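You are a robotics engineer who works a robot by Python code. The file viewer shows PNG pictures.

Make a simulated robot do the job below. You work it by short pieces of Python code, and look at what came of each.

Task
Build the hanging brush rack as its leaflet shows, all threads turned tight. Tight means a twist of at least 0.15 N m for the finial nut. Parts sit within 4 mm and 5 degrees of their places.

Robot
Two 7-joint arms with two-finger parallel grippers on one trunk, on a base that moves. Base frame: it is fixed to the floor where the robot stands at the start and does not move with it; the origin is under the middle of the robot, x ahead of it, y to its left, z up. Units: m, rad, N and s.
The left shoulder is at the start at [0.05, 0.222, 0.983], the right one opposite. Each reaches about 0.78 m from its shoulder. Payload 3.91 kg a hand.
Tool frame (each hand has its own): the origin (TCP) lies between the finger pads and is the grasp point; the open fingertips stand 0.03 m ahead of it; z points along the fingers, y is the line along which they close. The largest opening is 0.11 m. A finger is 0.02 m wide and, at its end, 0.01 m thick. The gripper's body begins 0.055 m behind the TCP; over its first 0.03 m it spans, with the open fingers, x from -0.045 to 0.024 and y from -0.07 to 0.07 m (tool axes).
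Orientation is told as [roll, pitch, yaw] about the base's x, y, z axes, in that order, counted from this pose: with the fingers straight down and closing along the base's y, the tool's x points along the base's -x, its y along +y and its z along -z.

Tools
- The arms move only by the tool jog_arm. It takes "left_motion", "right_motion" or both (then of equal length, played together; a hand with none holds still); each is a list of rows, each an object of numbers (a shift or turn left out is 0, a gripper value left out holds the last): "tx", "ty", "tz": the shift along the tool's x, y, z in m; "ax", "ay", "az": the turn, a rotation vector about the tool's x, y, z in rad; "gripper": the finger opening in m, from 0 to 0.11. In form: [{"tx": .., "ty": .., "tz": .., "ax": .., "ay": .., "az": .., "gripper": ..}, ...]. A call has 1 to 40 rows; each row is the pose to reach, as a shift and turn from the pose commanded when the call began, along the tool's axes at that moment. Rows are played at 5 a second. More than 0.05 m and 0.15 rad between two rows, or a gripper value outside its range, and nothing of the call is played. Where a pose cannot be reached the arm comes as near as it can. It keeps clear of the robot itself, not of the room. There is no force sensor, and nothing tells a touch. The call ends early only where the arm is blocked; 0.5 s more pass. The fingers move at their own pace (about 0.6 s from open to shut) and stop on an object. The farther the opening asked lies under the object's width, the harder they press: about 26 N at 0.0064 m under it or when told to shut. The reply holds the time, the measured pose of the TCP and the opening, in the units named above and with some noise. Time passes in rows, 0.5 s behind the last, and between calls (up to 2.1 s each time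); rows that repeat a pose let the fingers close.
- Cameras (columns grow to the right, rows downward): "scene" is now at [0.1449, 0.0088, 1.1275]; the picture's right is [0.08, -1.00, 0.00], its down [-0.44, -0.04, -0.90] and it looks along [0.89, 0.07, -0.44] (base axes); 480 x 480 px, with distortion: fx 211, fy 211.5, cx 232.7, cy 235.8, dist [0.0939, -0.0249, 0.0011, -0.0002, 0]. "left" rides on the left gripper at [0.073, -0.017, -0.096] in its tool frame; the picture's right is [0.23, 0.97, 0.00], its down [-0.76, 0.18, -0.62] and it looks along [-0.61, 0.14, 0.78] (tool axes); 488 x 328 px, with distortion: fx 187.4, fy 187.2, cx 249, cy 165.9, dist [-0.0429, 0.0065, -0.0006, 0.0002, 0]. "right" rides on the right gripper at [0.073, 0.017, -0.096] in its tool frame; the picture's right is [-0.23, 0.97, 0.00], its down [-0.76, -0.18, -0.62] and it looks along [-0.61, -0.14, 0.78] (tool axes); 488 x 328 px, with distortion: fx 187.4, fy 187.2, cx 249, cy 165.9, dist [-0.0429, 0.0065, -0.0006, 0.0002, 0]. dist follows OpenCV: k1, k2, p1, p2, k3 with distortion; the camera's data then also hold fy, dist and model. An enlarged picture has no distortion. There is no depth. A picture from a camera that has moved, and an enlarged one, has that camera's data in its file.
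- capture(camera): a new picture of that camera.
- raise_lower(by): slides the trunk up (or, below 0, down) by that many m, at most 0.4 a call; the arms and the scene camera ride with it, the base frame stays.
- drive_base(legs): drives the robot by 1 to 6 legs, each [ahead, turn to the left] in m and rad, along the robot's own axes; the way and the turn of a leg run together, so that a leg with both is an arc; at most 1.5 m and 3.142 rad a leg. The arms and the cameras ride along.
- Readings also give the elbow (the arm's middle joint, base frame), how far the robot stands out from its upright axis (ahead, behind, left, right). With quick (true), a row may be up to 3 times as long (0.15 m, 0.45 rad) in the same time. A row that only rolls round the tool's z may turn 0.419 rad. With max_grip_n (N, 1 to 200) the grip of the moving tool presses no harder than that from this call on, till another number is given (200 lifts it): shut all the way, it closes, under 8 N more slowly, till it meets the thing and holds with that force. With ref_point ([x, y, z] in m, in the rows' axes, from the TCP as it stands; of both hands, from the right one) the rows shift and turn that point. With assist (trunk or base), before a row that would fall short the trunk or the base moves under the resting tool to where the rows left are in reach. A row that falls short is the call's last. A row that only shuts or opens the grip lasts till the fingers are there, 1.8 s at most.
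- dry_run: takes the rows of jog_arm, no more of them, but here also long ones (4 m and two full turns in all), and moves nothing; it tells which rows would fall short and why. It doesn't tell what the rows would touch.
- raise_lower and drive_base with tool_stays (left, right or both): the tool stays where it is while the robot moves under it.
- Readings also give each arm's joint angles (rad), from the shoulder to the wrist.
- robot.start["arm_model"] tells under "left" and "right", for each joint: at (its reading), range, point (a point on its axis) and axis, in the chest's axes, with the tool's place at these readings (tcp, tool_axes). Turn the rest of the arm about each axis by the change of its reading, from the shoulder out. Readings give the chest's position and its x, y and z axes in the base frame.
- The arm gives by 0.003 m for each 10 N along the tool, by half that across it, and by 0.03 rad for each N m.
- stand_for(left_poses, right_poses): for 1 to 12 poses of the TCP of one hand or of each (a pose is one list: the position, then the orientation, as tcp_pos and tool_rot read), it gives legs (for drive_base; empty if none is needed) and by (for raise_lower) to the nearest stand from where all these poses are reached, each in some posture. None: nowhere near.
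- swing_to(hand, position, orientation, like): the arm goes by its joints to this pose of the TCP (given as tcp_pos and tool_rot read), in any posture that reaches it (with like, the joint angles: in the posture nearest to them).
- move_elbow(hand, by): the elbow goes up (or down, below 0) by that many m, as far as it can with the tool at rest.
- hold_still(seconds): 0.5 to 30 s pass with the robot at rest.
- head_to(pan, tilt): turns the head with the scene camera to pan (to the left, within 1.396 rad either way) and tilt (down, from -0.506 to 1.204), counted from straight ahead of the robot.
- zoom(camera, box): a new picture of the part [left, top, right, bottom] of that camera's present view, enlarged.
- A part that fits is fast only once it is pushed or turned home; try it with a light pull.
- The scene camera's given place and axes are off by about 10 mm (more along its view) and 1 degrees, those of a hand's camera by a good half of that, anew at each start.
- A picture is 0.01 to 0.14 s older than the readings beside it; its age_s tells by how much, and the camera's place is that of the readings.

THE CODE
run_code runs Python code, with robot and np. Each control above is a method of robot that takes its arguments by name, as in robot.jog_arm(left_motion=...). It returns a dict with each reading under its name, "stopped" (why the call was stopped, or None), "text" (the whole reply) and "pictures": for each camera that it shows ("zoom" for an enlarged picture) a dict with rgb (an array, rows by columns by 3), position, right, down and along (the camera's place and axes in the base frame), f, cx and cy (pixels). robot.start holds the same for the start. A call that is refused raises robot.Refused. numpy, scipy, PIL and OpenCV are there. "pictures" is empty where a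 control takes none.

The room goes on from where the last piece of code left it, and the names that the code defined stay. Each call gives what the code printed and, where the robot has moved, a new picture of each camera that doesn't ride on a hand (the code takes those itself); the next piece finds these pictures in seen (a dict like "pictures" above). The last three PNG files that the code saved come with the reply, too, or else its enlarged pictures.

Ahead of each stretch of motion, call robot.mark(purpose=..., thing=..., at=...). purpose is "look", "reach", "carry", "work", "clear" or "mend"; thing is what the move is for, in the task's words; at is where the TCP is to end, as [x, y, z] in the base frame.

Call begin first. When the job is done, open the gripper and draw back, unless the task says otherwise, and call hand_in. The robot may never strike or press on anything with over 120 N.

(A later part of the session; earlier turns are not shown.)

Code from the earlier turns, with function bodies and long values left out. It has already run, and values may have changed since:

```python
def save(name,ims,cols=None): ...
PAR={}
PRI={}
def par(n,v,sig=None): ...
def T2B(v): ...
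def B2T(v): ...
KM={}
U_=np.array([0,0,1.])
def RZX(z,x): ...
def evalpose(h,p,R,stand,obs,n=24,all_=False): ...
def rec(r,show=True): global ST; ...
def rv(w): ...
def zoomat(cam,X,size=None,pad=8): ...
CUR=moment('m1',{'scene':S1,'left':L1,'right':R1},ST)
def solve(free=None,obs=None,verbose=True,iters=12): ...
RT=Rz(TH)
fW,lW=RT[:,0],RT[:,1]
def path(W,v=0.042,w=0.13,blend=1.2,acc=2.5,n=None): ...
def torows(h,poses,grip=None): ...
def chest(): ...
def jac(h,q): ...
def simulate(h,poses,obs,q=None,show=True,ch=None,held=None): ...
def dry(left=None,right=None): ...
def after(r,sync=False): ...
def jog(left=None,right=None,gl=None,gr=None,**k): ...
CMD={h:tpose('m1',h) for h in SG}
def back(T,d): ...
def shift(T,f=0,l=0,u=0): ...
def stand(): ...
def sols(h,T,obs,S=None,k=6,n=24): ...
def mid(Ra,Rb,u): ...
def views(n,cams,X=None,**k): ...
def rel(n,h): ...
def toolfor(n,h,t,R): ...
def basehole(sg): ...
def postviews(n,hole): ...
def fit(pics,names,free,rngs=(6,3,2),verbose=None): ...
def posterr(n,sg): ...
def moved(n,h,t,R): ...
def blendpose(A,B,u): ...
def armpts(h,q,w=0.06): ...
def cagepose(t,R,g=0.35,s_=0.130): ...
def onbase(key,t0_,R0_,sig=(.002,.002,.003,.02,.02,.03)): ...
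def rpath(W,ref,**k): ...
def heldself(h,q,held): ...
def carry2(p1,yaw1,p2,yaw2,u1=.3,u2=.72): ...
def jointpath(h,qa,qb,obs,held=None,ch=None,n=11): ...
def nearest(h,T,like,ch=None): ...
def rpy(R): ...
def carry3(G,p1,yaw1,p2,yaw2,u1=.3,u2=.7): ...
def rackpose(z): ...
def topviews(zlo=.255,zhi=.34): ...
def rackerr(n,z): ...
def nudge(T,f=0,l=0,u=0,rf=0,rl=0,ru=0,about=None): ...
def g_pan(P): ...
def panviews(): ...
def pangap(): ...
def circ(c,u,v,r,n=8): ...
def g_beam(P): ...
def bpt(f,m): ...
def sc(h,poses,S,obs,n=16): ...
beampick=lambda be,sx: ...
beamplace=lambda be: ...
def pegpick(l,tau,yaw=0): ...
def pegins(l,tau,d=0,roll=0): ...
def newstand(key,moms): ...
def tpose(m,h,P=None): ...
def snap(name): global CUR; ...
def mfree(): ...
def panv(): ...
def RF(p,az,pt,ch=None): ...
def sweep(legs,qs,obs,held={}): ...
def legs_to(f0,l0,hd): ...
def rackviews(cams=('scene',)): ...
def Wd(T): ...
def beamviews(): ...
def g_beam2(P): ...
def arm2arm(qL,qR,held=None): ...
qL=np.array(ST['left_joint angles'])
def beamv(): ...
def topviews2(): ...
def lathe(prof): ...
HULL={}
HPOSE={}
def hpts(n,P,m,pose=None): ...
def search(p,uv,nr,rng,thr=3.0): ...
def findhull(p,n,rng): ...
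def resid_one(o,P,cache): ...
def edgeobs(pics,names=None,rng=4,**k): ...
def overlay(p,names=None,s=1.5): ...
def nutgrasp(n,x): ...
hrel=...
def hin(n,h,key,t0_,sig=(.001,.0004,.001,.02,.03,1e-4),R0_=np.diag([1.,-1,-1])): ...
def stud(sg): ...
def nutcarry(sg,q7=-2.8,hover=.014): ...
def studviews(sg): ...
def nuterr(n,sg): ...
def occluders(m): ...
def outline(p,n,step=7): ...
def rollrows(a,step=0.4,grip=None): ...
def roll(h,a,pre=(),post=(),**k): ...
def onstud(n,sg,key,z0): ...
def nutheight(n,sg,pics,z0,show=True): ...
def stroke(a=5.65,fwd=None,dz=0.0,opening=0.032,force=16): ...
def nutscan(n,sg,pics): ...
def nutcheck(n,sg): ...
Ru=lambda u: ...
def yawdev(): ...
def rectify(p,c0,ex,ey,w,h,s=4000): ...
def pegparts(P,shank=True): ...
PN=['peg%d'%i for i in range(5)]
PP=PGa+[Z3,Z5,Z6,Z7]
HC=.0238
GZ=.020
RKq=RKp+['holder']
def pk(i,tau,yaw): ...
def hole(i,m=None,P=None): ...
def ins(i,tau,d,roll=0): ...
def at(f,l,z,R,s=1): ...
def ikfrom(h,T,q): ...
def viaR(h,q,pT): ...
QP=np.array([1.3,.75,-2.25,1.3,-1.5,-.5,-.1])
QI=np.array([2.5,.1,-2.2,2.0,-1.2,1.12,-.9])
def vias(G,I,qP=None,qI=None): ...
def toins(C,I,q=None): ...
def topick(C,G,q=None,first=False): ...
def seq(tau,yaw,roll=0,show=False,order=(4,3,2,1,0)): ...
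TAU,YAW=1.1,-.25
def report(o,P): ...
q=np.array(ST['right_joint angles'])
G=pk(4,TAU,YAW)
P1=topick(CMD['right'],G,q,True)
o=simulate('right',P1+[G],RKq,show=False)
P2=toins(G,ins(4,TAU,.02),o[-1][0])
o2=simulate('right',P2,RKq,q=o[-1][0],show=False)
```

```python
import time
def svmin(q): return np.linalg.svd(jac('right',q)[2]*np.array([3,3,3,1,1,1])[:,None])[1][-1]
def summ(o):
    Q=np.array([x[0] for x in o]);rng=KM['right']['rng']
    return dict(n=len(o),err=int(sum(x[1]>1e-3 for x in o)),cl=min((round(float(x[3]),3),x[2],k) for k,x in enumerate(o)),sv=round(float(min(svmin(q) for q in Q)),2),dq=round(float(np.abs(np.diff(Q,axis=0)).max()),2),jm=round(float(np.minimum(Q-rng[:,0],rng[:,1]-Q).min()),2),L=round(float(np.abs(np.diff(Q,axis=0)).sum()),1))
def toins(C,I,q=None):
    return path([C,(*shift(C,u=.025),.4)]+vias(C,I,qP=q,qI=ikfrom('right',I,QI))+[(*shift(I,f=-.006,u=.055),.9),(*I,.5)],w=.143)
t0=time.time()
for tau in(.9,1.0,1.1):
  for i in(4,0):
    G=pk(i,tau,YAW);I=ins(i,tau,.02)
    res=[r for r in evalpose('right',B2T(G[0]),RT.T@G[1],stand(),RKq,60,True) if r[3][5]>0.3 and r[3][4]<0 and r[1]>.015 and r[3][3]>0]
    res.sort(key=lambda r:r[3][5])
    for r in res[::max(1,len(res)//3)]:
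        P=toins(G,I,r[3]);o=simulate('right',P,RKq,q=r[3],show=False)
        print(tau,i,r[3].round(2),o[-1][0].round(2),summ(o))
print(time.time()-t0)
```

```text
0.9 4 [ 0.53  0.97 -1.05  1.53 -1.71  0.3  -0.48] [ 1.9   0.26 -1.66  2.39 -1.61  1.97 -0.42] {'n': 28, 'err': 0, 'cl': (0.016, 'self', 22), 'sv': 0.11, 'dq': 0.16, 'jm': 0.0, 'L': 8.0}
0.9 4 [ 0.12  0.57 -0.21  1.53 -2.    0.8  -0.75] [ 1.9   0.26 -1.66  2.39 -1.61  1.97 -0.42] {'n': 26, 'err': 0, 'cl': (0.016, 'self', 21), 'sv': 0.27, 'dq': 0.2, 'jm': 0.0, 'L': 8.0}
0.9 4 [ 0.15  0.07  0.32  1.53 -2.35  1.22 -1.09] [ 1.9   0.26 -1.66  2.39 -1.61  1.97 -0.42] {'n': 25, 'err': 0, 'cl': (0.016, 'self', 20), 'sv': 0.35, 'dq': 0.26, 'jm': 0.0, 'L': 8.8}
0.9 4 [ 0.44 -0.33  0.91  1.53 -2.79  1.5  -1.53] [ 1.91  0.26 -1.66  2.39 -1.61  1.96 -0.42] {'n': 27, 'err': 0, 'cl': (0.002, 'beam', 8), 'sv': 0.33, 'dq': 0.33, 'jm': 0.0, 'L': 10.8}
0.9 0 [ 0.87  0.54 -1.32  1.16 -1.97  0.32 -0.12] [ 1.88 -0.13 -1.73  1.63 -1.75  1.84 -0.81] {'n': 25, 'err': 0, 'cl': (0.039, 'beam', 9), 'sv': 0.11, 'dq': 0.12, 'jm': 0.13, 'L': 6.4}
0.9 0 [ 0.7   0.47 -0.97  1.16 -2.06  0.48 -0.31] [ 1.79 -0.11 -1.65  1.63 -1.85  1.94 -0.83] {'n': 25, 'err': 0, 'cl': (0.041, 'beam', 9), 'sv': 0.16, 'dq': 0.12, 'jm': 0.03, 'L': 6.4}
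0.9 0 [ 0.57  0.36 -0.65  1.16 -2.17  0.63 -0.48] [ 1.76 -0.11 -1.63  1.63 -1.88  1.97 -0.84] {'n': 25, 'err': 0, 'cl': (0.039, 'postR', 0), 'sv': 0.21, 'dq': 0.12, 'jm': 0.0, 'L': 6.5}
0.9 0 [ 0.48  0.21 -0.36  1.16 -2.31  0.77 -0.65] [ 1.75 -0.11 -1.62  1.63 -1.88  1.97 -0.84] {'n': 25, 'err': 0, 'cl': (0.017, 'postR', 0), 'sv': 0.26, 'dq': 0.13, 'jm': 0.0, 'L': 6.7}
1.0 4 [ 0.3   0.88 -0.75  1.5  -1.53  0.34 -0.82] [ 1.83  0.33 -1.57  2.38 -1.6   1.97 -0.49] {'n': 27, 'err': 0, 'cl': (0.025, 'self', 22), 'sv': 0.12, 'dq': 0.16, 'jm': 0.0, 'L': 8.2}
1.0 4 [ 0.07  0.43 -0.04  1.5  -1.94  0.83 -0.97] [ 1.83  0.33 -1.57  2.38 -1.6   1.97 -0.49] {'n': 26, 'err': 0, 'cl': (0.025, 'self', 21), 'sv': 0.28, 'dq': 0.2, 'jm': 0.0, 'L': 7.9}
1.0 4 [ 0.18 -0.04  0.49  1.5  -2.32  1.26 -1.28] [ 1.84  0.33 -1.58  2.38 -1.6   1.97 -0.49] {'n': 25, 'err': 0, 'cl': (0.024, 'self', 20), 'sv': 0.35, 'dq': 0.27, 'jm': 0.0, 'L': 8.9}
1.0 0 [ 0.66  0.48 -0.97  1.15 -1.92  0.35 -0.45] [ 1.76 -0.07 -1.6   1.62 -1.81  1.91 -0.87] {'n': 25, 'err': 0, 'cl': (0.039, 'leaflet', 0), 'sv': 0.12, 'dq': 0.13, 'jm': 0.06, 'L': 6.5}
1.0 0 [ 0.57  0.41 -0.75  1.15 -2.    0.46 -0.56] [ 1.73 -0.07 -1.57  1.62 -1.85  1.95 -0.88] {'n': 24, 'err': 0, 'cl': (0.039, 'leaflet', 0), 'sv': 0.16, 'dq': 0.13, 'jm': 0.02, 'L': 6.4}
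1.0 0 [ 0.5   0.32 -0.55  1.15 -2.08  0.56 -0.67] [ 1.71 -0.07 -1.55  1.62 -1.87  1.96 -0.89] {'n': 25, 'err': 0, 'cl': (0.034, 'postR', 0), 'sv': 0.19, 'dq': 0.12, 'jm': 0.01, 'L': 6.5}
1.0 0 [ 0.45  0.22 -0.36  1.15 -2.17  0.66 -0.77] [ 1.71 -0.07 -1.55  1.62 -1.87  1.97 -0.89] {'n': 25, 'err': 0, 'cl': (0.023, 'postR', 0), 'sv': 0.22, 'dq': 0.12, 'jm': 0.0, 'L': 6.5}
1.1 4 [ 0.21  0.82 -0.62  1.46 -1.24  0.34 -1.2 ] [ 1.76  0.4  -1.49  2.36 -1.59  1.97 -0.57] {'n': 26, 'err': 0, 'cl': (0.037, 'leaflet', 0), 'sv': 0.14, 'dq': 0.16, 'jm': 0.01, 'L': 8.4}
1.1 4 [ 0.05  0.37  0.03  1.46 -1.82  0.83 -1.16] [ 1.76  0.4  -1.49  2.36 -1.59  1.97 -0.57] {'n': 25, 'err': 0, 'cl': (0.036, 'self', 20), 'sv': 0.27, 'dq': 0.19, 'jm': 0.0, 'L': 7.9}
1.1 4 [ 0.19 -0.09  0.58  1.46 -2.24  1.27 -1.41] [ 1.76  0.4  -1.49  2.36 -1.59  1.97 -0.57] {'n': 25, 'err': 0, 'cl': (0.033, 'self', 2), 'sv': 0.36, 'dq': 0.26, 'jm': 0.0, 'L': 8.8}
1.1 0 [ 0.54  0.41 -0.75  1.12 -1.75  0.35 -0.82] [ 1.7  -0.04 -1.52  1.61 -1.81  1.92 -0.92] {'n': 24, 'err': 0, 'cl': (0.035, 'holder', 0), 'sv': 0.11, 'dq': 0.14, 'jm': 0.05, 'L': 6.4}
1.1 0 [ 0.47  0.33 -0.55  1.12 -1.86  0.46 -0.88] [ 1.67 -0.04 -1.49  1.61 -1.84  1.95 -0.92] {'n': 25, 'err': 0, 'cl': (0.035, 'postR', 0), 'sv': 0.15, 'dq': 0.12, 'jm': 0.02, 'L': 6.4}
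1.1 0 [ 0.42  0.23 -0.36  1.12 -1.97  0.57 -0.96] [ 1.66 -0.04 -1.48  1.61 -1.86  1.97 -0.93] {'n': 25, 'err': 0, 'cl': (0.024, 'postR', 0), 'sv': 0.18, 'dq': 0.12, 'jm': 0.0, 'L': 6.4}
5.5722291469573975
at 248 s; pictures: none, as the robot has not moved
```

```python
QP=np.array([.25,.55,-.45,1.4,-1.85,.62,-.8]);QI=np.array([1.7,.2,-1.5,2.0,-1.7,1.6,-.7])
def topick(C,G,q=None,first=False):
    H=shift(back(G,.028),u=.003)
    if first:
        qP=ikfrom('right',G,QP);g=B2T(G[0]);c=B2T(C[0])
        V=[((.73,c[1]*.75+g[1]*.25,1.17),.22),((.79,c[1]*.3+g[1]*.7,1.14),.5),((.84,g[1]-.02,.98),.8)]
        W=[C,(*shift(C,u=.035),.6)]+[(T2B(p),viaR('right',q*(1-u)+qP*u,np.array(p))) for p,u in V]
    else: W=[C,(*shift(back(C,.028),f=-.003),.6)]+vias(G,C,qI=q)[::-1]
    return path(W+[(*shift(H,u=.045,f=-.006),1),(*H,.6)],w=.143)
def seq(tau,yaw,rolls,order):
    C=CMD['right'];q=np.array(ST['right_joint angles']);out=[]
    for i,j in zip(range(4,-1,-1),order):
        G=pk(i,tau,yaw);P1=topick(C,G,q,i==4)+[G];o=simulate('right',P1,RKq,q=q,show=False);q=o[-1][0]
        P2=toins(G,ins(j,tau,.02,rolls[j]),q)+[ins(j,tau,-.002,rolls[j])];o2=simulate('right',P2,RKq,q=q,show=False);q=o2[-1][0];C=P2[-1]
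        print(' pick',i,o[-1][0].round(2),*summ(o).values());print('  ins',j,q.round(2),*summ(o2).values(),round(min(arm2arm(qL,x[0]) for x in o+o2),3))
print((RT.T@ins(0,1.0,0,.35)[1]).round(2))
seq(1.0,-.25,[.35,.35,.3,.25,.2],(0,1,2,3,4))
print();seq(1.0,-.25,[.35,.35,.3,.25,.2],(4,3,2,1,0))
```

```text
[[-0.84 -0.    0.55]
 [ 0.19  0.94  0.29]
 [-0.52  0.34 -0.79]]
 pick 4 [ 0.59  1.   -1.2   1.5  -1.08  0.13 -1.06] 31 0 (0.037, 'leaflet', 30) 0.05 0.29 0.04 12.3
  ins 0 [ 1.85  0.12 -1.7   1.9  -1.96  1.63 -0.61] 24 0 (0.039, 'leaflet', 0) 0.08 0.13 0.31 7.5 0.058
 pick 3 [ 0.96  0.92 -1.69  1.45 -1.88 -0.06 -0.04] 23 0 (0.035, 'beam', 9) 0.05 0.13 0.37 6.9
  ins 1 [ 1.79  0.23 -1.63  2.09 -1.99  1.74 -0.57] 25 0 (0.03, 'beam', 9) 0.05 0.14 0.2 7.2 0.067
 pick 2 [ 0.88  0.81 -1.52  1.37 -1.87  0.05 -0.12] 23 0 (0.032, 'beam', 10) 0.05 0.14 0.26 6.7
  ins 2 [ 1.82  0.32 -1.63  2.23 -1.92  1.78 -0.53] 25 0 (0.031, 'beam', 9) 0.05 0.15 0.16 6.8 0.11
 pick 1 [ 0.88  0.69 -1.47  1.27 -1.94  0.1  -0.07] 23 0 (0.031, 'beam', 10) 0.06 0.15 0.22 6.9
  ins 3 [ 1.85  0.41 -1.63  2.37 -1.85  1.81 -0.5 ] 26 0 (0.028, 'self', 20) 0.07 0.14 0.12 7.0 0.146
 pick 0 [ 0.93  0.56 -1.5   1.15 -1.9   0.11 -0.08] 23 0 (0.033, 'beam', 10) 0.05 0.2 0.09 7.3
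  ins 4 [ 1.9   0.5  -1.64  2.5  -1.77  1.82 -0.48] 27 0 (0.016, 'self', 21) 0.06 0.13 0.0 7.4 0.184

 pick 4 [ 0.59  1.   -1.2   1.5  -1.08  0.13 -1.06] 31 0 (0.037, 'leaflet', 30) 0.05 0.29 0.04 12.3
  ins 4 [ 1.85  0.5  -1.6   2.5  -1.78  1.86 -0.49] 26 0 (0.018, 'self', 20) 0.08 0.15 0.0 8.3 0.104
 pick 3 [ 0.93  0.92 -1.64  1.45 -2.07 -0.04  0.13] 23 4 (0.034, 'beam', 10) 0.07 0.2 0.0 7.6
  ins 3 [ 1.87  0.4  -1.64  2.37 -1.84  1.8  -0.5 ] 26 0 (0.027, 'beam', 9) 0.08 0.15 0.1 7.4 0.176
 pick 2 [ 0.9   0.81 -1.56  1.37 -1.99  0.03  0.03] 23 0 (0.032, 'beam', 10) 0.07 0.15 0.09 7.1
  ins 2 [ 1.85  0.32 -1.66  2.23 -1.91  1.75 -0.52] 25 0 (0.029, 'beam', 9) 0.07 0.15 0.19 6.8 0.137
 pick 1 [ 0.9   0.69 -1.5   1.27 -1.97  0.09 -0.02] 23 0 (0.032, 'beam', 10) 0.06 0.15 0.23 6.8
  ins 1 [ 1.85  0.23 -1.68  2.09 -1.96  1.69 -0.54] 25 0 (0.03, 'beam', 9) 0.07 0.13 0.26 6.5 0.1
 pick 0 [ 0.93  0.56 -1.5   1.15 -1.9   0.11 -0.08] 22 0 (0.033, 'beam', 9) 0.05 0.2 0.31 6.8
  ins 0 [ 1.87  0.11 -1.72  1.9  -1.94  1.61 -0.6 ] 24 0 (0.031, 'beam', 9) 0.06 0.12 0.33 6.3 0.058
at 248 s; pictures: none, as the robot has not moved
```

```python
def seq2(tau,yaw,rolls,order,verbose=False):
    C=CMD['right'];q=np.array(ST['right_joint angles']);S=[];qs=[]
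    for i,j in zip(range(4,-1,-1),order):
        G=pk(i,tau,yaw);P1=topick(C,G,q,i==4)+[G];o=simulate('right',P1,RKq,q=q,show=False);q=o[-1][0];qs.append(q)
        P2=toins(G,ins(j,tau,.02,rolls[j]),q)+[ins(j,tau,-.002,rolls[j])];o2=simulate('right',P2,RKq,q=q,show=False);q=o2[-1][0];C=P2[-1];qs.append(q)
        S+=[summ(o),summ(o2)]
        if verbose: print(' pick',i,o[-1][0].round(2),*S[-2].values());print('  ins',j,q.round(2),*S[-1].values(),round(min(arm2arm(qL,x[0]) for x in o+o2),3))
    print(tau,yaw,rolls[0],'n',sum(s['n'] for s in S),'err',sum(s['err'] for s in S),min(s['cl'] for s in S),'sv',[s['sv'] for s in S[1::2]],'svpick',round(min(svmin(q) for q in qs[::2]),2),'dq',max(s['dq'] for s in S[1:]),'jm',[s['jm'] for s in S[1::2]],'L',round(sum(s['L'] for s in S)),qs[4].round(1))
for tau in(.75,.9,1.05):
    for yaw in(-.25,-.5,-.7):
        for ro in(0,.3): seq2(tau,yaw,[ro,ro,ro,ro*.7,ro*.3],(4,3,2,1,0))
```

```text
0.75 -0.25 0 n 261 err 0 (0.008, 'self', 21) sv [0.08, 0.09, 0.1, 0.1, 0.1] svpick 0.08 dq 0.16 jm [0.07, 0.23, 0.27, 0.23, 0.14] L 71 [ 1.2  0.7 -1.9  1.4 -2.   0.2  0.3]
0.75 -0.25 0.3 n 253 err 0 (0.005, 'self', 21) sv [0.08, 0.09, 0.09, 0.09, 0.09] svpick 0.08 dq 0.16 jm [0.04, 0.14, 0.26, 0.3, 0.21] L 68 [ 1.2  0.7 -1.9  1.4 -2.   0.2  0.3]
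0.75 -0.5 0 n 270 err 0 (0.007, 'beam', 8) sv [0.21, 0.22, 0.22, 0.22, 0.21] svpick 0.21 dq 0.17 jm [0.02, 0.17, 0.21, 0.2, 0.17] L 80 [ 1.1  0.8 -1.8  1.5 -2.6  0.5  1. ]
0.75 -0.5 0.3 n 262 err 7 (0.004, 'self', 22) sv [0.21, 0.22, 0.22, 0.22, 0.21] svpick 0.2 dq 0.17 jm [0.0, 0.1, 0.23, 0.3, 0.25] L 77 [ 1.1  0.7 -1.8  1.5 -2.6  0.5  1. ]
0.75 -0.7 0 n 273 err 0 (0.001, 'beam', 6) sv [0.27, 0.29, 0.3, 0.3, 0.28] svpick 0.27 dq 0.17 jm [0.01, 0.06, 0.11, 0.14, 0.16] L 82 [ 1.   0.7 -1.6  1.5 -2.8  0.7  1.2]
0.75 -0.7 0.3 n 265 err 8 (-0.003, 'beam', 6) sv [0.27, 0.29, 0.29, 0.29, 0.28] svpick 0.27 dq 0.17 jm [0.0, 0.03, 0.1, 0.15, 0.2] L 78 [ 1.1  0.7 -1.7  1.5 -2.8  0.7  1.3]
0.9 -0.25 0 n 260 err 0 (0.014, 'self', 21) sv [0.07, 0.08, 0.09, 0.09, 0.08] svpick 0.08 dq 0.17 jm [0.07, 0.14, 0.16, 0.2, 0.23] L 75 [ 1.   0.8 -1.6  1.4 -2.1  0.1  0.2]
0.9 -0.25 0.3 n 252 err 0 (0.011, 'self', 21) sv [0.07, 0.08, 0.09, 0.09, 0.08] svpick 0.08 dq 0.17 jm [0.03, 0.12, 0.21, 0.27, 0.33] L 72 [ 1.   0.8 -1.6  1.4 -2.1  0.1  0.2]
0.9 -0.5 0 n 268 err 0 (0.012, 'beam', 8) sv [0.2, 0.22, 0.24, 0.24, 0.24] svpick 0.2 dq 0.17 jm [0.01, 0.02, 0.06, 0.1, 0.12] L 88 [ 0.7  0.8 -1.3  1.5 -2.8  0.4  0.8]
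0.9 -0.5 0.3 n 259 err 8 (0.009, 'beam', 6) sv [0.2, 0.22, 0.24, 0.24, 0.24] svpick 0.2 dq 0.17 jm [0.0, 0.01, 0.06, 0.1, 0.14] L 83 [ 0.7  0.8 -1.3  1.5 -2.8  0.4  0.8]
0.9 -0.7 0 n 280 err 24 (-0.017, 'beam', 6) sv [0.28, 0.34, 0.35, 0.34, 0.31] svpick 0.25 dq 0.7 jm [0.0, 0.0, 0.0, 0.0, 0.0] L 113 [ 0.   0.1 -0.   1.6 -2.9  0.8 -0.2]
0.9 -0.7 0.3 n 267 err 33 (-0.019, 'beam', 15) sv [0.27, 0.33, 0.35, 0.31, 0.3] svpick 0.32 dq 0.8 jm [0.0, 0.0, 0.0, 0.0, 0.0] L 112 [ 0.1  0.1 -0.1  1.6 -2.9  0.8 -0.2]
1.05 -0.25 0 n 258 err 0 (0.031, 'self', 20) sv [0.12, 0.02, 0.03, 0.03, 0.03] svpick 0.01 dq 0.34 jm [0.05, 0.04, 0.07, 0.13, 0.21] L 83 [ 1.   0.8 -1.7  1.4 -1.8 -0.1 -0.1]
1.05 -0.25 0.3 n 251 err 0 (0.027, 'self', 20) sv [0.12, 0.03, 0.02, 0.03, 0.03] svpick 0.01 dq 0.36 jm [0.07, 0.06, 0.15, 0.22, 0.33] L 81 [ 1.   0.8 -1.7  1.4 -1.7 -0.1 -0.2]
1.05 -0.5 0 n 266 err 0 (0.012, 'beam', 8) sv [0.21, 0.24, 0.24, 0.24, 0.24] svpick 0.22 dq 0.2 jm [0.0, 0.01, 0.03, 0.03, 0.04] L 95 [ 0.4  0.7 -0.8  1.5 -2.8  0.3  0.5]
1.05 -0.5 0.3 n 260 err 4 (0.011, 'beam', 7) sv [0.21, 0.24, 0.24, 0.24, 0.24] svpick 0.22 dq 0.19 jm [0.0, 0.02, 0.03, 0.04, 0.05] L 90 [ 0.4  0.7 -0.8  1.5 -2.8  0.3  0.5]
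1.05 -0.7 0 n 277 err 13 (-0.051, 'postR', 3) sv [0.25, 0.32, 0.32, 0.32, 0.29] svpick 0.28 dq 0.43 jm [0.0, 0.0, 0.0, 0.0, 0.0] L 107 [ 0.1  0.  -0.   1.5 -2.8  0.6 -0.3]
1.05 -0.7 0.3 n 266 err 19 (-0.054, 'beam', 16) sv [0.24, 0.31, 0.32, 0.32, 0.29] svpick 0.28 dq 0.55 jm [0.0, 0.0, 0.0, 0.0, 0.0] L 102 [ 0.1  0.  -0.   1.5 -2.8  0.6 -0.3]
at 248 s; pictures: none, as the robot has not moved
```

```python
QP=np.array([.85,.75,-1.45,1.45,-2.65,.36,.8]);QI=np.array([2.2,.15,-1.9,2.1,-1.5,1.5,-.6])
VP=dict(f1=.86,l1=-.03,z1=.97,u1=.15,f2=.80,l2=-.02,z2=1.13,u2=.5,f3=.675,z3=1.155,u3=.92,du=.035)
def vias(G,I,qP=None,qI=None):
    qP=ikfrom('right',G,QP) if qP is None else qP;qI=ikfrom('right',I,QI) if qI is None else qI;v=VP
    g=B2T(G[0]);h=B2T(I[0]);V=[((v['f1'],g[1]+v['l1'],v['z1']),v['u1']),((v['f2'],g[1]*.5+h[1]*.5+v['l2'],v['z2']),v['u2']),((v['f3'],h[1],v['z3']),v['u3'])]
    return [(T2B(p),viaR('right',qP*(1-u)+qI*u,np.array(p))) for p,u in V]
def toins(C,I,q=None):
    return path([C,(*shift(C,u=.025),.4)]+vias(C,I,qP=q)+[(*shift(I,f=-.004,u=VP['du']),.8),(*I,.5)],w=.143)
def test(tau,yaw,roll,ids=(4,3,0)):
    S=[]
    for i in ids:
        G=pk(i,tau,yaw);q=ikfrom('right',G,QP);P2=toins(G,ins(i,tau,.015,roll*(4-i)/4),q);S.append(summ(simulate('right',P2,RKq,q=q,show=False)))
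    return S
for upd in({},dict(u2=.62),dict(u2=.4),dict(f2=.83),dict(f2=.83,z2=1.16),dict(u1=.05,u2=.35),dict(l2=.02,l1=0),dict(l2=-.06,l1=-.06),dict(u3=1.),dict(u3=.8)):
    old_=dict(VP);VP.update(upd);S=test(.9,-.45,.2);print(upd,[(s['n'],s['cl'],s['sv'],s['jm']) for s in S]);VP.update(old_)
```

```text
{} [(27, (0.018, 'beam', 12), 0.18, 0.02), (26, (0.02, 'beam', 12), 0.2, 0.07), (25, (0.02, 'beam', 11), 0.21, 0.18)]
{'u2': 0.62} [(26, (0.025, 'beam', 10), 0.18, 0.02), (26, (0.023, 'beam', 11), 0.2, 0.07), (24, (0.019, 'beam', 12), 0.21, 0.18)]
{'u2': 0.4} [(28, (0.013, 'beam', 12), 0.18, 0.02), (27, (0.016, 'beam', 12), 0.2, 0.07), (26, (0.019, 'beam', 13), 0.21, 0.18)]
{'f2': 0.83} [(27, (0.026, 'beam', 13), 0.18, 0.02), (26, (0.026, 'beam', 12), 0.2, 0.07), (25, (0.023, 'beam', 13), 0.21, 0.18)]
{'f2': 0.83, 'z2': 1.16} [(28, (0.033, 'self', 23), 0.18, 0.02), (27, (0.039, 'beam', 6), 0.2, 0.07), (25, (0.037, 'beam', 15), 0.21, 0.18)]
{'u1': 0.05, 'u2': 0.35} [(29, (0.012, 'beam', 13), 0.16, 0.01), (28, (0.014, 'beam', 13), 0.19, 0.06), (26, (0.018, 'beam', 13), 0.21, 0.18)]
{'l2': 0.02, 'l1': 0} [(27, (0.02, 'beam', 12), 0.18, 0.04), (26, (0.022, 'beam', 12), 0.2, 0.09), (25, (0.021, 'beam', 11), 0.21, 0.18)]
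{'l2': -0.06, 'l1': -0.06} [(28, (0.016, 'beam', 12), 0.18, 0.0), (27, (0.018, 'beam', 12), 0.2, 0.04), (25, (0.02, 'beam', 11), 0.21, 0.18)]
{'u3': 1.0} [(27, (0.02, 'beam', 12), 0.18, 0.01), (27, (0.023, 'beam', 12), 0.2, 0.05), (25, (0.021, 'beam', 11), 0.21, 0.18)]
{'u3': 0.8} [(28, (0.013, 'beam', 11), 0.18, 0.0), (27, (0.016, 'beam', 12), 0.2, 0.09), (25, (0.019, 'beam', 11), 0.21, 0.18)]
at 248 s; pictures: none, as the robot has not moved
```

```python
VP.update(f2=.83,z2=1.16,u2=.56);TAU,YAW=.9,-.45;ROLLS=[.2,.2,.15,.1,0]
def topick(C,G,q=None,first=False):
    H=shift(back(G,.026),u=.002)
    if first:
        qP=ikfrom('right',G,QP);g=B2T(G[0]);c=B2T(C[0])
        V=[((.74,c[1]*.8+g[1]*.2,1.17),.25),((.825,c[1]*.35+g[1]*.65,1.14),.55),((.858,g[1]-.025,.98),.85)]
        W=[C,(*shift(C,u=.04),.5)]+[(T2B(p),viaR('right',q*(1-u)+qP*u,np.array(p))) for p,u in V]
    else: W=[C,(*shift(back(C,.026),f=-.003),.6)]+vias(G,C,qI=q)[::-1]
    return path(W+[(*shift(H,u=.04,f=-.002),1),(*H,.6)],w=.143)
seq2(TAU,YAW,ROLLS,(4,3,2,1,0),True)
FING=(np.array([[x,y,z] for x in(-.006,.006) for y in(-.021,.021) for z in(.026,0,-.03)]),np.full(12,.006))
q=np.array(ST['right_joint angles']);G=pk(4,TAU,YAW);P1=topick(CMD['right'],G,q,True)
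o=simulate('right',P1+[G],RKq,show=False,held=FING);report(o,P1+[G]);dry(right=P1+[G])
```

```text
pick 4 [ 0.71  1.01 -1.37  1.64 -2.85  0.27  0.9 ] 28 0 (0.054, 'holder', 27) 0.13 0.33 0.0 12.0
  ins 4 [ 1.91  0.34 -1.69  2.39 -1.67  1.94 -0.51] 29 0 (0.03, 'self', 23) 0.18 0.13 0.02 9.0 0.103
 pick 3 [ 0.8   0.9  -1.43  1.57 -2.84  0.32  0.92] 26 0 (0.033, 'beam', 17) 0.2 0.14 0.02 8.3
  ins 3 [ 1.93  0.27 -1.72  2.28 -1.75  1.86 -0.51] 28 0 (0.039, 'beam', 6) 0.21 0.13 0.03 8.3 0.162
 pick 2 [ 0.85  0.79 -1.45  1.49 -2.8   0.36  0.9 ] 25 0 (0.034, 'beam', 16) 0.22 0.13 0.05 7.7
  ins 2 [ 1.96  0.18 -1.77  2.13 -1.78  1.77 -0.54] 27 0 (0.038, 'beam', 15) 0.22 0.13 0.07 7.8 0.122
 pick 1 [ 0.9   0.67 -1.47  1.38 -2.76  0.38  0.87] 24 0 (0.035, 'beam', 8) 0.22 0.14 0.09 7.4
  ins 1 [ 1.99  0.09 -1.81  1.98 -1.8   1.68 -0.57] 26 0 (0.037, 'beam', 14) 0.22 0.13 0.11 7.5 0.083
 pick 0 [ 0.94  0.54 -1.49  1.25 -2.71  0.38  0.84] 24 0 (0.035, 'beam', 7) 0.21 0.16 0.13 7.2
  ins 0 [ 2.01 -0.03 -1.85  1.78 -1.78  1.61 -0.65] 26 0 (0.037, 'beam', 14) 0.21 0.12 0.16 7.4 0.043
0.9 -0.45 0.2 n 263 err 0 (0.03, 'self', 23) sv [0.18, 0.21, 0.22, 0.22, 0.21] svpick 0.18 dq 0.16 jm [0.02, 0.03, 0.07, 0.11, 0.16] L 83 [ 0.8  0.8 -1.4  1.5 -2.8  0.4  0.9]
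0 [ 0.682 -0.012  1.132] [ 2.19 -0.12 -2.24  1.09 -0.66  1.34  2.96] beam 0.001 sv 0.27 
1 [ 0.683 -0.013  1.143] [ 2.21 -0.11 -2.23  1.08 -0.65  1.36  2.95] beam -0.0 sv 0.27 
2 [ 0.686 -0.015  1.156] [ 2.24 -0.1  -2.22  1.09 -0.66  1.37  2.91] beam 0.005 sv 0.27 
3 [ 0.691 -0.019  1.165] [ 2.26 -0.06 -2.2   1.14 -0.69  1.33  2.85] beam 0.013 sv 0.28 
4 [ 0.699 -0.026  1.168] [ 2.29  0.01 -2.19  1.23 -0.74  1.26  2.77] beam 0.015 sv 0.3 
5 [ 0.709 -0.033  1.169] [ 2.31  0.08 -2.18  1.32 -0.79  1.18  2.69] beam 0.015 sv 0.32 
6 [ 0.718 -0.04   1.169] [ 2.32  0.15 -2.18  1.41 -0.85  1.09  2.59] beam 0.016 sv 0.33 
7 [ 0.728 -0.048  1.169] [ 2.32  0.23 -2.17  1.49 -0.91  1.01  2.49] beam 0.021 sv 0.33 
8 [ 0.738 -0.057  1.168] [ 2.33  0.31 -2.18  1.58 -0.98  0.93  2.4 ] beam 0.028 sv 0.33 
9 [ 0.751 -0.07   1.165] [ 2.34  0.39 -2.2   1.67 -1.07  0.85  2.32] beam 0.04 sv 0.32 
10 [ 0.764 -0.085  1.161] [ 2.36  0.48 -2.23  1.76 -1.18  0.75  2.26] beam 0.054 sv 0.29 
11 [ 0.778 -0.101  1.156] [ 2.38  0.56 -2.28  1.85 -1.3   0.65  2.21] beam 0.059 sv 0.25 
12 [ 0.792 -0.118  1.151] [ 2.4   0.65 -2.34  1.93 -1.45  0.55  2.16] beam 0.062 sv 0.2 
13 [ 0.806 -0.135  1.144] [ 2.4   0.75 -2.39  1.98 -1.6   0.46  2.11] beam 0.073 sv 0.16 
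14 [ 0.818 -0.152  1.133] [ 2.39  0.84 -2.43  2.02 -1.75  0.4   2.04] beam 0.078 sv 0.14 
15 [ 0.827 -0.169  1.115] [ 2.35  0.92 -2.46  2.06 -1.91  0.36  1.98] beam 0.075 sv 0.13 
16 [ 0.834 -0.186  1.092] [ 2.3   1.   -2.48  2.08 -2.09  0.35  1.92] beam 0.071 sv 0.14 
17 [ 0.84  -0.203  1.065] [ 2.24  1.07 -2.48  2.1  -2.28  0.35  1.88] beam 0.065 sv 0.16 
18 [ 0.846 -0.22   1.038] [ 2.15  1.13 -2.48  2.11 -2.47  0.35  1.83] beam 0.056 sv 0.17 
19 [ 0.851 -0.236  1.01 ] [ 2.05  1.19 -2.46  2.1  -2.66  0.34  1.79] beam 0.057 sv 0.17 
20 [ 0.854 -0.247  0.981] [ 1.87  1.23 -2.36  2.07 -2.82  0.34  1.72] beam 0.063 sv 0.17 
21 [ 0.856 -0.253  0.949] [ 1.56  1.26 -2.1   2.02 -2.86  0.34  1.52] beam 0.066 sv 0.16 
22 [ 0.856 -0.253  0.916] [ 1.23  1.24 -1.81  1.95 -2.86  0.34  1.3 ] postR 0.069 sv 0.16 
23 [ 0.856 -0.252  0.884] [ 0.98  1.2  -1.6   1.88 -2.86  0.33  1.12] postR 0.07 sv 0.17 
24 [ 0.856 -0.252  0.857] [ 0.8   1.15 -1.44  1.81 -2.86  0.31  1.  ] holder 0.049 sv 0.17 
25 [ 0.857 -0.251  0.841] [ 0.72  1.11 -1.37  1.76 -2.86  0.3   0.94] holder 0.033 sv 0.17 
26 [ 0.857 -0.251  0.835] [ 0.7   1.1  -1.35  1.75 -2.86  0.29  0.92] holder 0.028 sv 0.18 
27 [ 0.866 -0.233  0.817] [ 0.71  1.01 -1.37  1.64 -2.85  0.27  0.9 ] holder 0.01 sv 0.18 
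dry: every row is in reach
at 248 s; pictures: scene
```

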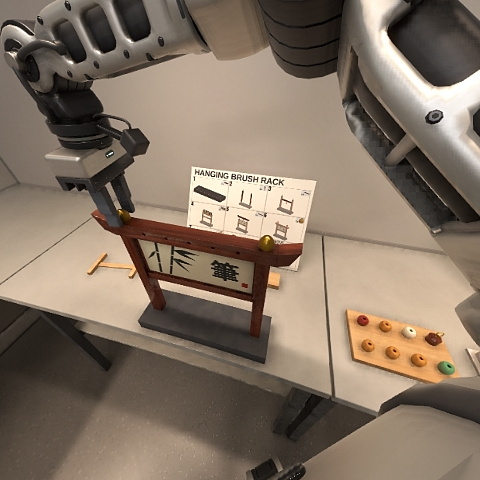

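```python
q=np.array(ST['right_joint angles']);G=pk(4,TAU,-.40);P1=topick(CMD['right'],G,q,True)
o=simulate('right',P1+[G],RKq,show=False);print(summ(o),o[-1][0].round(2))
d=robot.dry_run(right_motion=torows('right',P1+[G]))['text'];print(d);assert 'every row' in d
robot.mark(purpose='reach',thing='first peg',at=[float(x) for x in G[0]])
r=jog(right=P1,gr={5:0.030})
def pegv(i):
    X=np.concatenate(hpts('peg%d'%i,PAR,CUR));return [zoomat('right',X,70),zoomat('right',X,150)]
def headrel(i):
    t,R=hrel('peg%d'%i,'right');return t+R[:,2]*HC,R[:,2]
Pv=pegv(4)
save('a1',[overlay(p,PN,1.5) for p in Pv]);print(headrel(4))
```

```text
{'n': 28, 'err': 0, 'cl': (0.052, 'leaflet', 27), 'sv': 0.13, 'dq': 0.27, 'jm': 0.0, 'L': 11.7} [ 0.82  1.02 -1.5   1.61 -2.86  0.2   0.93]
every row is in reach
["right joints allow a turn about the tool's z of: [3.84, -3.84]"]
m79 left T [0.5006 0.0957 1.1985] dev mm [ 0.5 -0.1 -0.3] mrad [-0.  1. -0.] w 0.11 q [ 1.96  1.66 -1.8   2.23 -0.79  0.48 -0.72]
m79 right T [ 0.8574 -0.2511  0.8362] dev mm [-1.2  0.9  1. ] mrad [ 5.  1. -1.] w 0.0296 q [ 0.85  1.12 -1.53  1.74 -2.88  0.22  0.98]
t 253.6 chest [ 0.316  -0.3396  1.2036] hd 0.648
(array([-0.0027,  0.0015,  0.0475]), array([ 0.7859, -0.0029, -0.6184]))
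at 254 s; pictures: scene, a1.png
```

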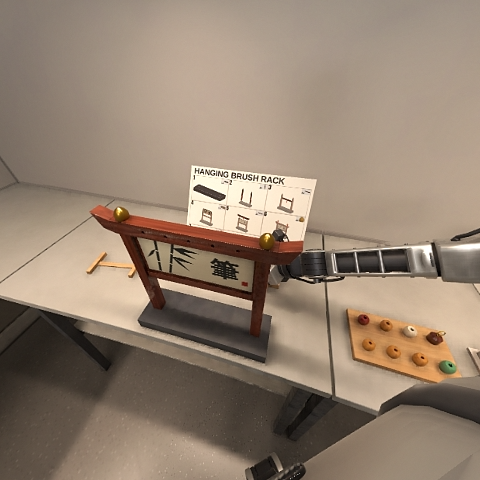

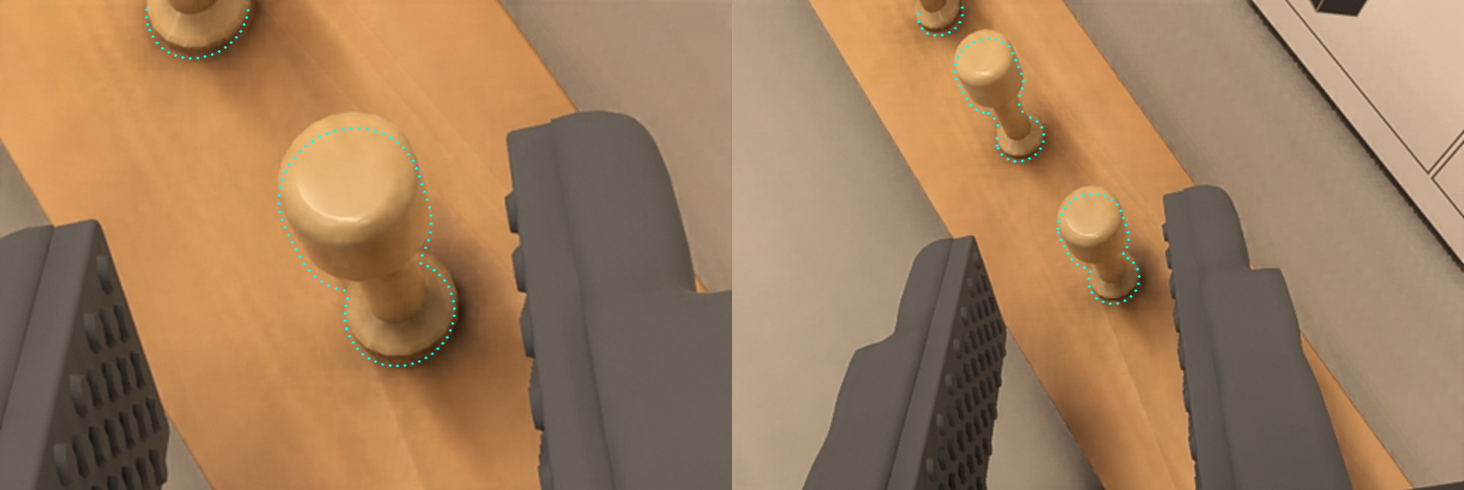

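```python
PRI['zh']=(PAR['zh'].copy(),np.array([.002]))
Pv3=[zoomat('right',np.concatenate(hpts('peg%d'%i,PAR,CUR)),60) for i in(3,2)]
PP2=PP+[Pv[0]]+Pv3
for rg in(14,10,6,4,3):
    E=edgeobs(PP2,PN,rg);solve(free=PN+['pegd','zh',CUR+'right','m64right','m78right'],obs=E,verbose=False)
print(PAR['pegd'],PAR['zh'],[B2T(np.r_[PAR[n],0])[:2].round(4) for n in PN],PAR[CUR+'right'],PAR['m64right'],PAR['m78right'])
HC=(PAR['pegd'][1]+PAR['pegd'][2])/2;print(HC,headrel(4))
save('a1',[overlay(p,PN,1) for p in [Pv[0]]+Pv3+PP[1:3]+PP[-1:]],3)
```

```text
[0.0059 0.0182 0.0293 0.0028 0.0054 0.0004 0.003  0.012 ] [0.7831] [array([ 0.8721, -0.0576]), array([ 0.8722, -0.0977]), array([ 0.8723, -0.1377]), array([ 0.8723, -0.1775]), array([ 0.8724, -0.2174])] [-0.0002  0.0003 -0.0005 -0.0005  0.0009  0.    ] [ 0.0001 -0.0003  0.0002  0.0004  0.0008 -0.0001] [ 0.0002 -0.      0.0015 -0.0001  0.0001  0.0001]
0.023721541716281935 (array([-0.0007,  0.0019,  0.0458]), array([ 0.7854, -0.0036, -0.6189]))
at 254 s; pictures: a1.png
```

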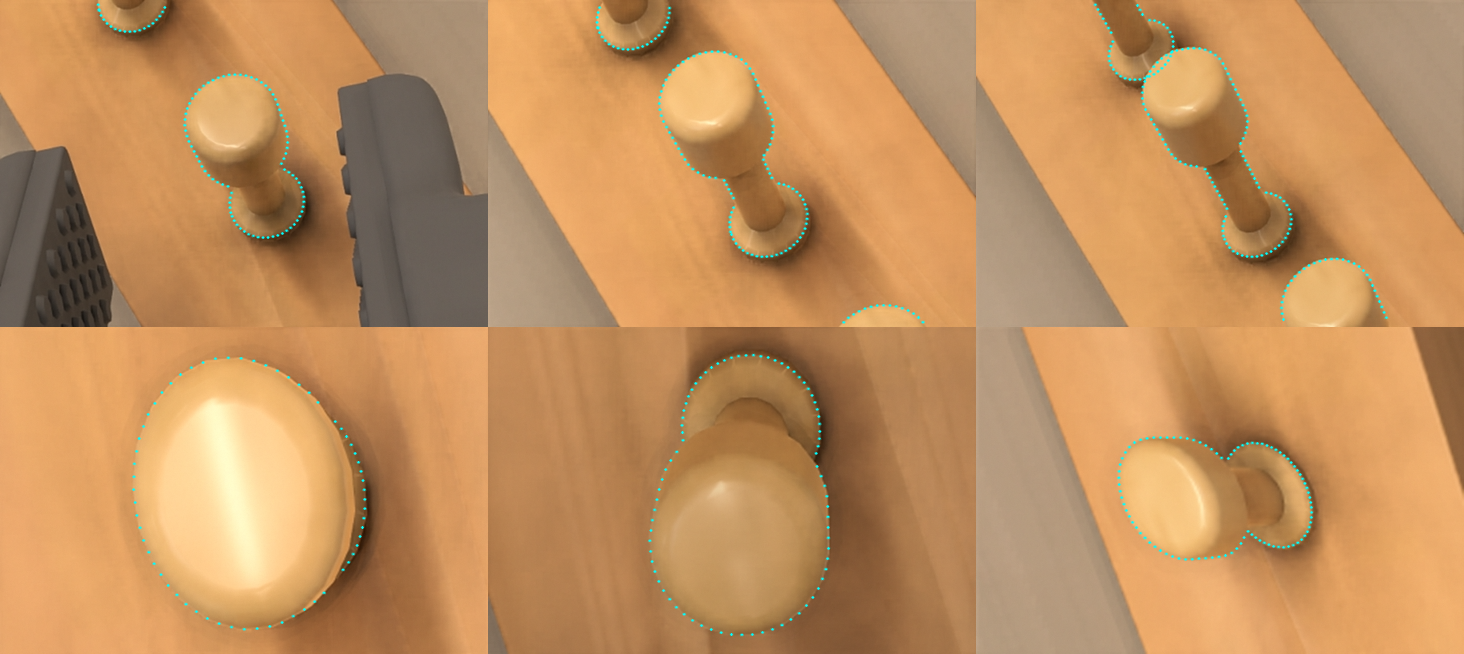

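```python
PAR['zh']=PAR['zh']-.002;PAR['pegd']=PAR['pegd']+np.array([0,.002,.002,0,0,0,0,0]);PAR['pegd'][5]=.0022
PRI['pegd']=(PAR['pegd'].copy(),np.array([.0002,.0005,.0005,.0002,.0002,.0005,.0003,.004]));HC=(PAR['pegd'][1]+PAR['pegd'][2])/2
def pegparts(P,shank=True):
    rh,zb,zt_,rn,rc,tc,rs,Ls=P['pegd']
    out=[lathe([(rn,zb),(rh,zb+.002),(rh,zt_-.0015),(rh-.0015,zt_)]),lathe([(rn,tc),(rn,zb)]),lathe([(rc,0),(rc,tc),(rn,tc+.0018)])]
    if shank: out.append(lathe([(rs,0),(rs,-Ls+.001),(rs-.001,-Ls)]))
    return out
C=CMD['right'];e=headrel(4)[0]-[0,0,GZ];Tg=(C[0]+C[1]@(e*[1,.85,1]),C[1])
r=jog(right=path([C,Tg],v=.014,acc=1.5))
Pv=pegv(4);fit(Pv[:1],['peg4'],[],(6,4,2));print(headrel(4))
save('a1',[overlay(p,PN,1.5) for p in Pv])
```

```text
["right joints allow a turn about the tool's z of: [4.014, -3.84]"]
m80 left T [0.5004 0.096  1.1982] dev mm [ 0.3  0.2 -0.5] mrad [-1.  1. -0.] w 0.11 q [ 1.95  1.66 -1.8   2.23 -0.78  0.48 -0.73]
m80 right T [ 0.8666 -0.2321  0.82  ] dev mm [-1.2  2.4  1.3] mrad [-1. -1.  1.] w 0.0296 q [ 0.81  1.02 -1.47  1.62 -2.77  0.22  0.84]
t 254.7 chest [ 0.3154 -0.3387  1.2065] hd 0.648
(array([-0.0017,  0.    ,  0.0198]), array([ 0.7818,  0.0022, -0.6235]))
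at 255 s; pictures: scene, a1.png
```

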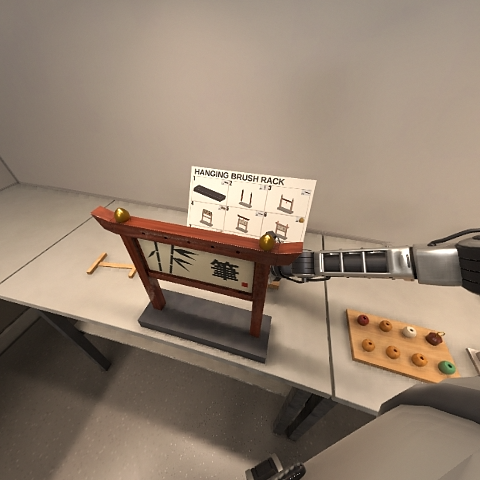

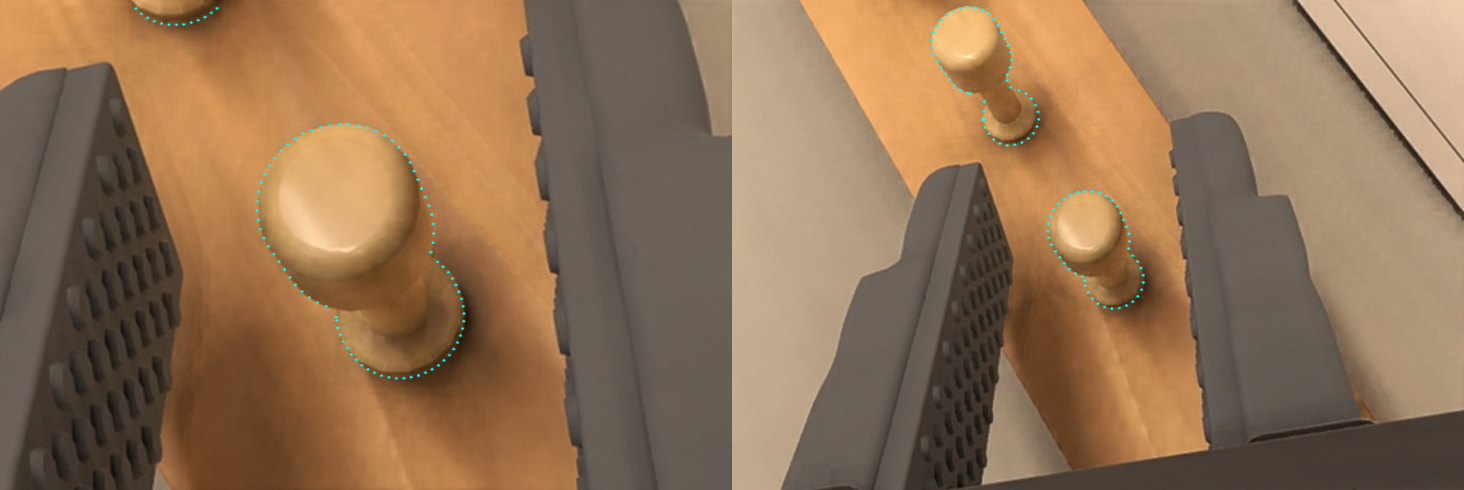

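```python
r=robot.jog_arm(right_motion=[{'gripper':0.0}]);after(r)
def pegin(i):
    n='peg%d'%i;t,R=hrel(n,'right');t=t.copy();t[1]=0;z=R[:,2]*[1,0,1];z/=np.linalg.norm(z);R0_=RZX(z,np.array([0,1.,0]));hc=t+z*HC
    key='hp%d'%i;par(key,np.zeros(5),[.0005,.0003,.0005,.015,.04])
    def fn(P,m):
        tp,tR=tpose(m,'right',P);e=P[key];Rr=R0_@rv(np.array([e[4],e[3],0]));return tp+tR@(hc+e[:3]-Rr[:,2]*HC),tR@Rr
    HPOSE[n]=fn;HULL[n]=lambda P:pegparts(P,True)
Pv=pegv(4);fit(Pv[:1],['peg4'],[],(4,2));print(headrel(4))
save('a1',[overlay(p,PN,1.5) for p in Pv])
def toins(C,I,q=None):
    return path([C,(*shift(C,u=.04),.4)]+vias(C,I,qP=q)+[(*shift(I,f=-.004,u=VP['du']),.8),(*I,.5)],w=.143)
q=np.array(ST['right_joint angles']);I=ins(4,TAU,.022,ROLLS[4]);P2=toins(CMD['right'],I,q)
HELD=(np.r_[FING[0]*[1,.55,1],[[-.03,0,.044]]],np.r_[FING[1],.004])
o=simulate('right',P2,RKq,show=False,held=HELD);report(o,P2);dry(right=P2)
```

```text
["right joints allow a turn about the tool's z of: [4.014, -3.84]"]
m81 left T [0.5004 0.0959 1.1983] dev mm [ 0.3  0.1 -0.4] mrad [-1.  1. -0.] w 0.11 q [ 1.95  1.66 -1.8   2.23 -0.78  0.48 -0.73]
m81 right T [ 0.8668 -0.232   0.8203] dev mm [-1.   2.5  1.6] mrad [-1. -1.  0.] w 0.0102 q [ 0.81  1.02 -1.47  1.62 -2.77  0.22  0.84]
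t 255.3 chest [ 0.3154 -0.3388  1.2065] hd 0.648
(array([-0.0017, -0.0007,  0.0204]), array([ 0.7824,  0.0032, -0.6227]))
0 [ 0.868 -0.235  0.822] [ 0.82  1.04 -1.48  1.63 -2.76  0.21  0.84] holder -0.013 sv 0.16 
1 [ 0.868 -0.235  0.833] [ 0.85  1.06 -1.5   1.66 -2.74  0.22  0.83] holder -0.002 sv 0.16 
2 [ 0.867 -0.237  0.853] [ 0.9   1.1  -1.52  1.73 -2.71  0.26  0.82] holder 0.018 sv 0.16 
3 [ 0.866 -0.242  0.881] [ 0.95  1.16 -1.53  1.81 -2.68  0.3   0.79] holder 0.046 sv 0.16 
4 [ 0.864 -0.249  0.915] [ 1.02  1.23 -1.54  1.92 -2.65  0.35  0.76] beam 0.076 sv 0.16 
5 [ 0.86  -0.256  0.954] [ 1.11  1.31 -1.55  2.03 -2.59  0.42  0.68] beam 0.067 sv 0.16 
6 [ 0.855 -0.26   0.995] [ 1.21  1.37 -1.55  2.13 -2.49  0.51  0.56] beam 0.061 sv 0.18 
7 [ 0.849 -0.261  1.035] [ 1.32  1.4  -1.53  2.2  -2.37  0.63  0.42] beam 0.055 sv 0.21 
8 [ 0.843 -0.259  1.076] [ 1.42  1.4  -1.48  2.26 -2.26  0.76  0.3 ] beam 0.048 sv 0.24 
9 [ 0.835 -0.257  1.112] [ 1.51  1.38 -1.43  2.29 -2.16  0.89  0.19] beam 0.048 sv 0.28 
10 [ 0.826 -0.255  1.14 ] [ 1.59  1.35 -1.39  2.31 -2.08  1.02  0.1 ] beam 0.054 sv 0.31 
11 [ 0.813 -0.253  1.154] [ 1.65  1.3  -1.37  2.33 -2.03  1.14  0.01] beam 0.055 sv 0.34 
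12 [ 0.798 -0.251  1.158] [ 1.69  1.25 -1.37  2.35 -1.99  1.25 -0.06] beam 0.05 sv 0.36 
13 [ 0.782 -0.249  1.158] [ 1.73  1.19 -1.37  2.37 -1.97  1.36 -0.13] beam 0.044 sv 0.38 
14 [ 0.766 -0.247  1.158] [ 1.77  1.12 -1.39  2.39 -1.94  1.46 -0.18] beam 0.041 sv 0.39 
15 [ 0.75  -0.245  1.157] [ 1.8   1.04 -1.4   2.41 -1.91  1.56 -0.22] beam 0.042 sv 0.4 
16 [ 0.734 -0.243  1.157] [ 1.84  0.96 -1.42  2.42 -1.88  1.65 -0.26] beam 0.036 sv 0.4 
17 [ 0.718 -0.241  1.156] [ 1.88  0.87 -1.44  2.42 -1.85  1.73 -0.29] beam 0.024 sv 0.4 
18 [ 0.702 -0.239  1.156] [ 1.91  0.77 -1.46  2.42 -1.81  1.81 -0.32] beam 0.01 sv 0.41 
19 [ 0.686 -0.237  1.154] [ 1.95  0.68 -1.49  2.42 -1.76  1.86 -0.34] beam 0.001 sv 0.41 
20 [ 0.67  -0.236  1.151] [ 1.98  0.59 -1.52  2.41 -1.7   1.9  -0.36] beam -0.001 sv 0.41 
21 [ 0.654 -0.236  1.146] [ 2.    0.51 -1.54  2.41 -1.64  1.92 -0.39] beam -0.001 sv 0.41 
22 [ 0.639 -0.236  1.14 ] [ 2.01  0.43 -1.56  2.4  -1.59  1.93 -0.41] beam 0.001 sv 0.42 
23 [ 0.625 -0.236  1.132] [ 2.02  0.36 -1.58  2.39 -1.54  1.94 -0.42] beam -0.006 sv 0.42 
24 [ 0.615 -0.236  1.121] [ 2.    0.3  -1.6   2.38 -1.53  1.94 -0.43] beam -0.001 sv 0.42 
25 [ 0.611 -0.236  1.107] [ 1.98  0.26 -1.64  2.39 -1.55  1.94 -0.42] beam 0.003 sv 0.42 
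26 [ 0.61  -0.236  1.096] [ 1.96  0.25 -1.67  2.39 -1.58  1.93 -0.41] beam 0.004 sv 0.42 
27 [ 0.61  -0.236  1.093] [ 1.95  0.25 -1.68  2.39 -1.59  1.93 -0.41] beam 0.004 sv 0.42 
dry: every row is in reach
at 255 s; pictures: scene, a1.png
```

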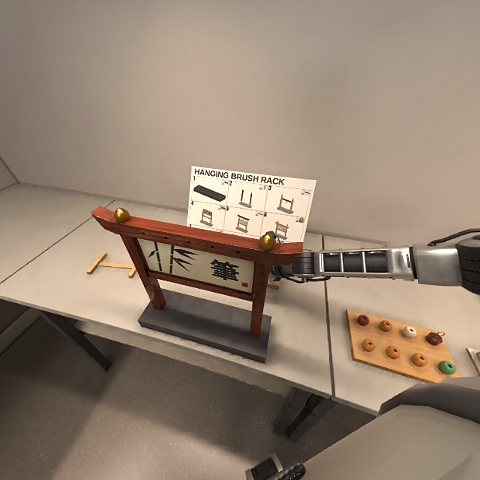

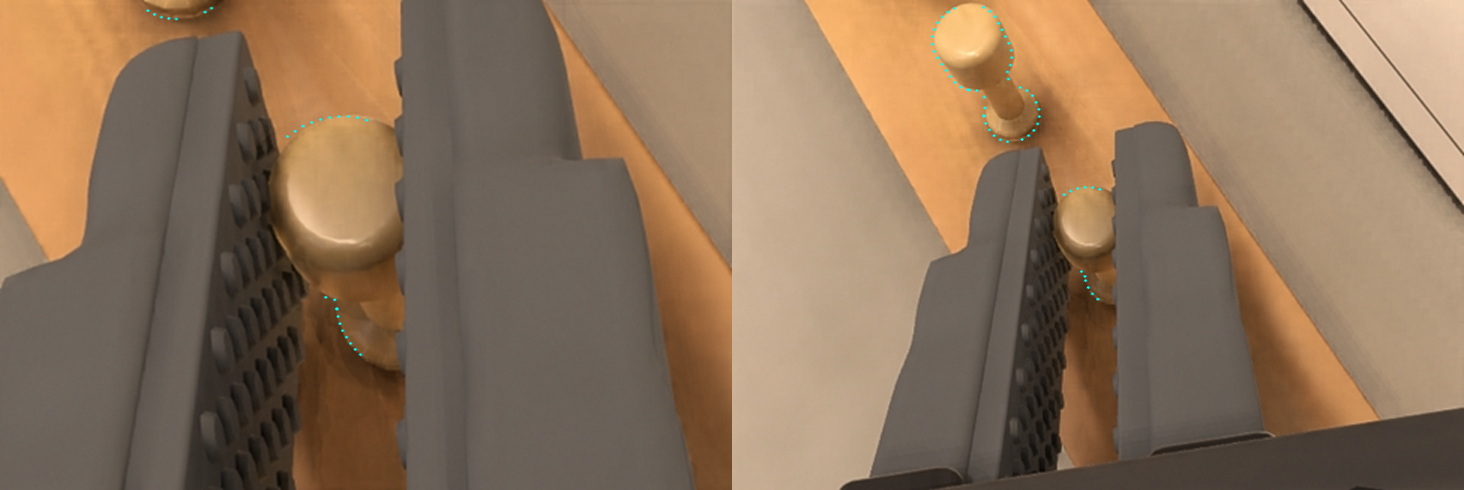

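```python
pegin(4)
I=ins(4,TAU,.027,ROLLS[4]);P2=toins(CMD['right'],I,q)
o=simulate('right',P2,RKq,show=False);print(summ(o))
d=robot.dry_run(right_motion=torows('right',P2))['text'];print(d);assert 'every row' in d
robot.mark(purpose='carry',thing='first peg',at=[float(x) for x in ins(4,TAU,0,ROLLS[4])[0]])
r=jog(right=P2)
def insviews(i,j):
    c,a=hole(j);X=np.concatenate(hpts('peg%d'%i,PAR,CUR)+[c[None]])
    return [zoomat('right',X,60),zoomat('left',X,30),zoomat('scene',X,30),zoomat('right',[c,c+lW*.055,c-lW*.055,c-U_*.03,c+U_*.02]),zoomat('left',[c,c+lW*.09,c-lW*.06,c-U_*.05,c+U_*.02]),zoomat('scene',[c,c+lW*.1,c-lW*.06,c-U_*.06,c+U_*.02])]
Pv=insviews(4,4)
save('a1',[overlay(p,['beam','pan','peg4'],1) for p in Pv],3)
```

```text
{'n': 28, 'err': 0, 'cl': (0.024, 'self', 23), 'sv': 0.16, 'dq': 0.14, 'jm': 0.06, 'L': 8.5}
every row is in reach
["right joints allow a turn about the tool's z of: [3.491, -2.618]"]
m82 left T [0.5005 0.0961 1.1984] dev mm [ 0.5  0.3 -0.3] mrad [-0.  1. -0.] w 0.11 q [ 2.02  1.66 -1.88  2.23 -0.79  0.48 -0.73]
m82 right T [ 0.6055 -0.2359  1.0927] dev mm [ 0.8 -0.4  0.2] mrad [2. 1. 1.] w 0.0102 q [ 2.17  0.18 -1.82  2.39 -1.5   1.7  -0.4 ]
t 261.2 chest [ 0.3161 -0.3385  1.2082] hd 0.648
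at 261 s; pictures: scene, a1.png
```

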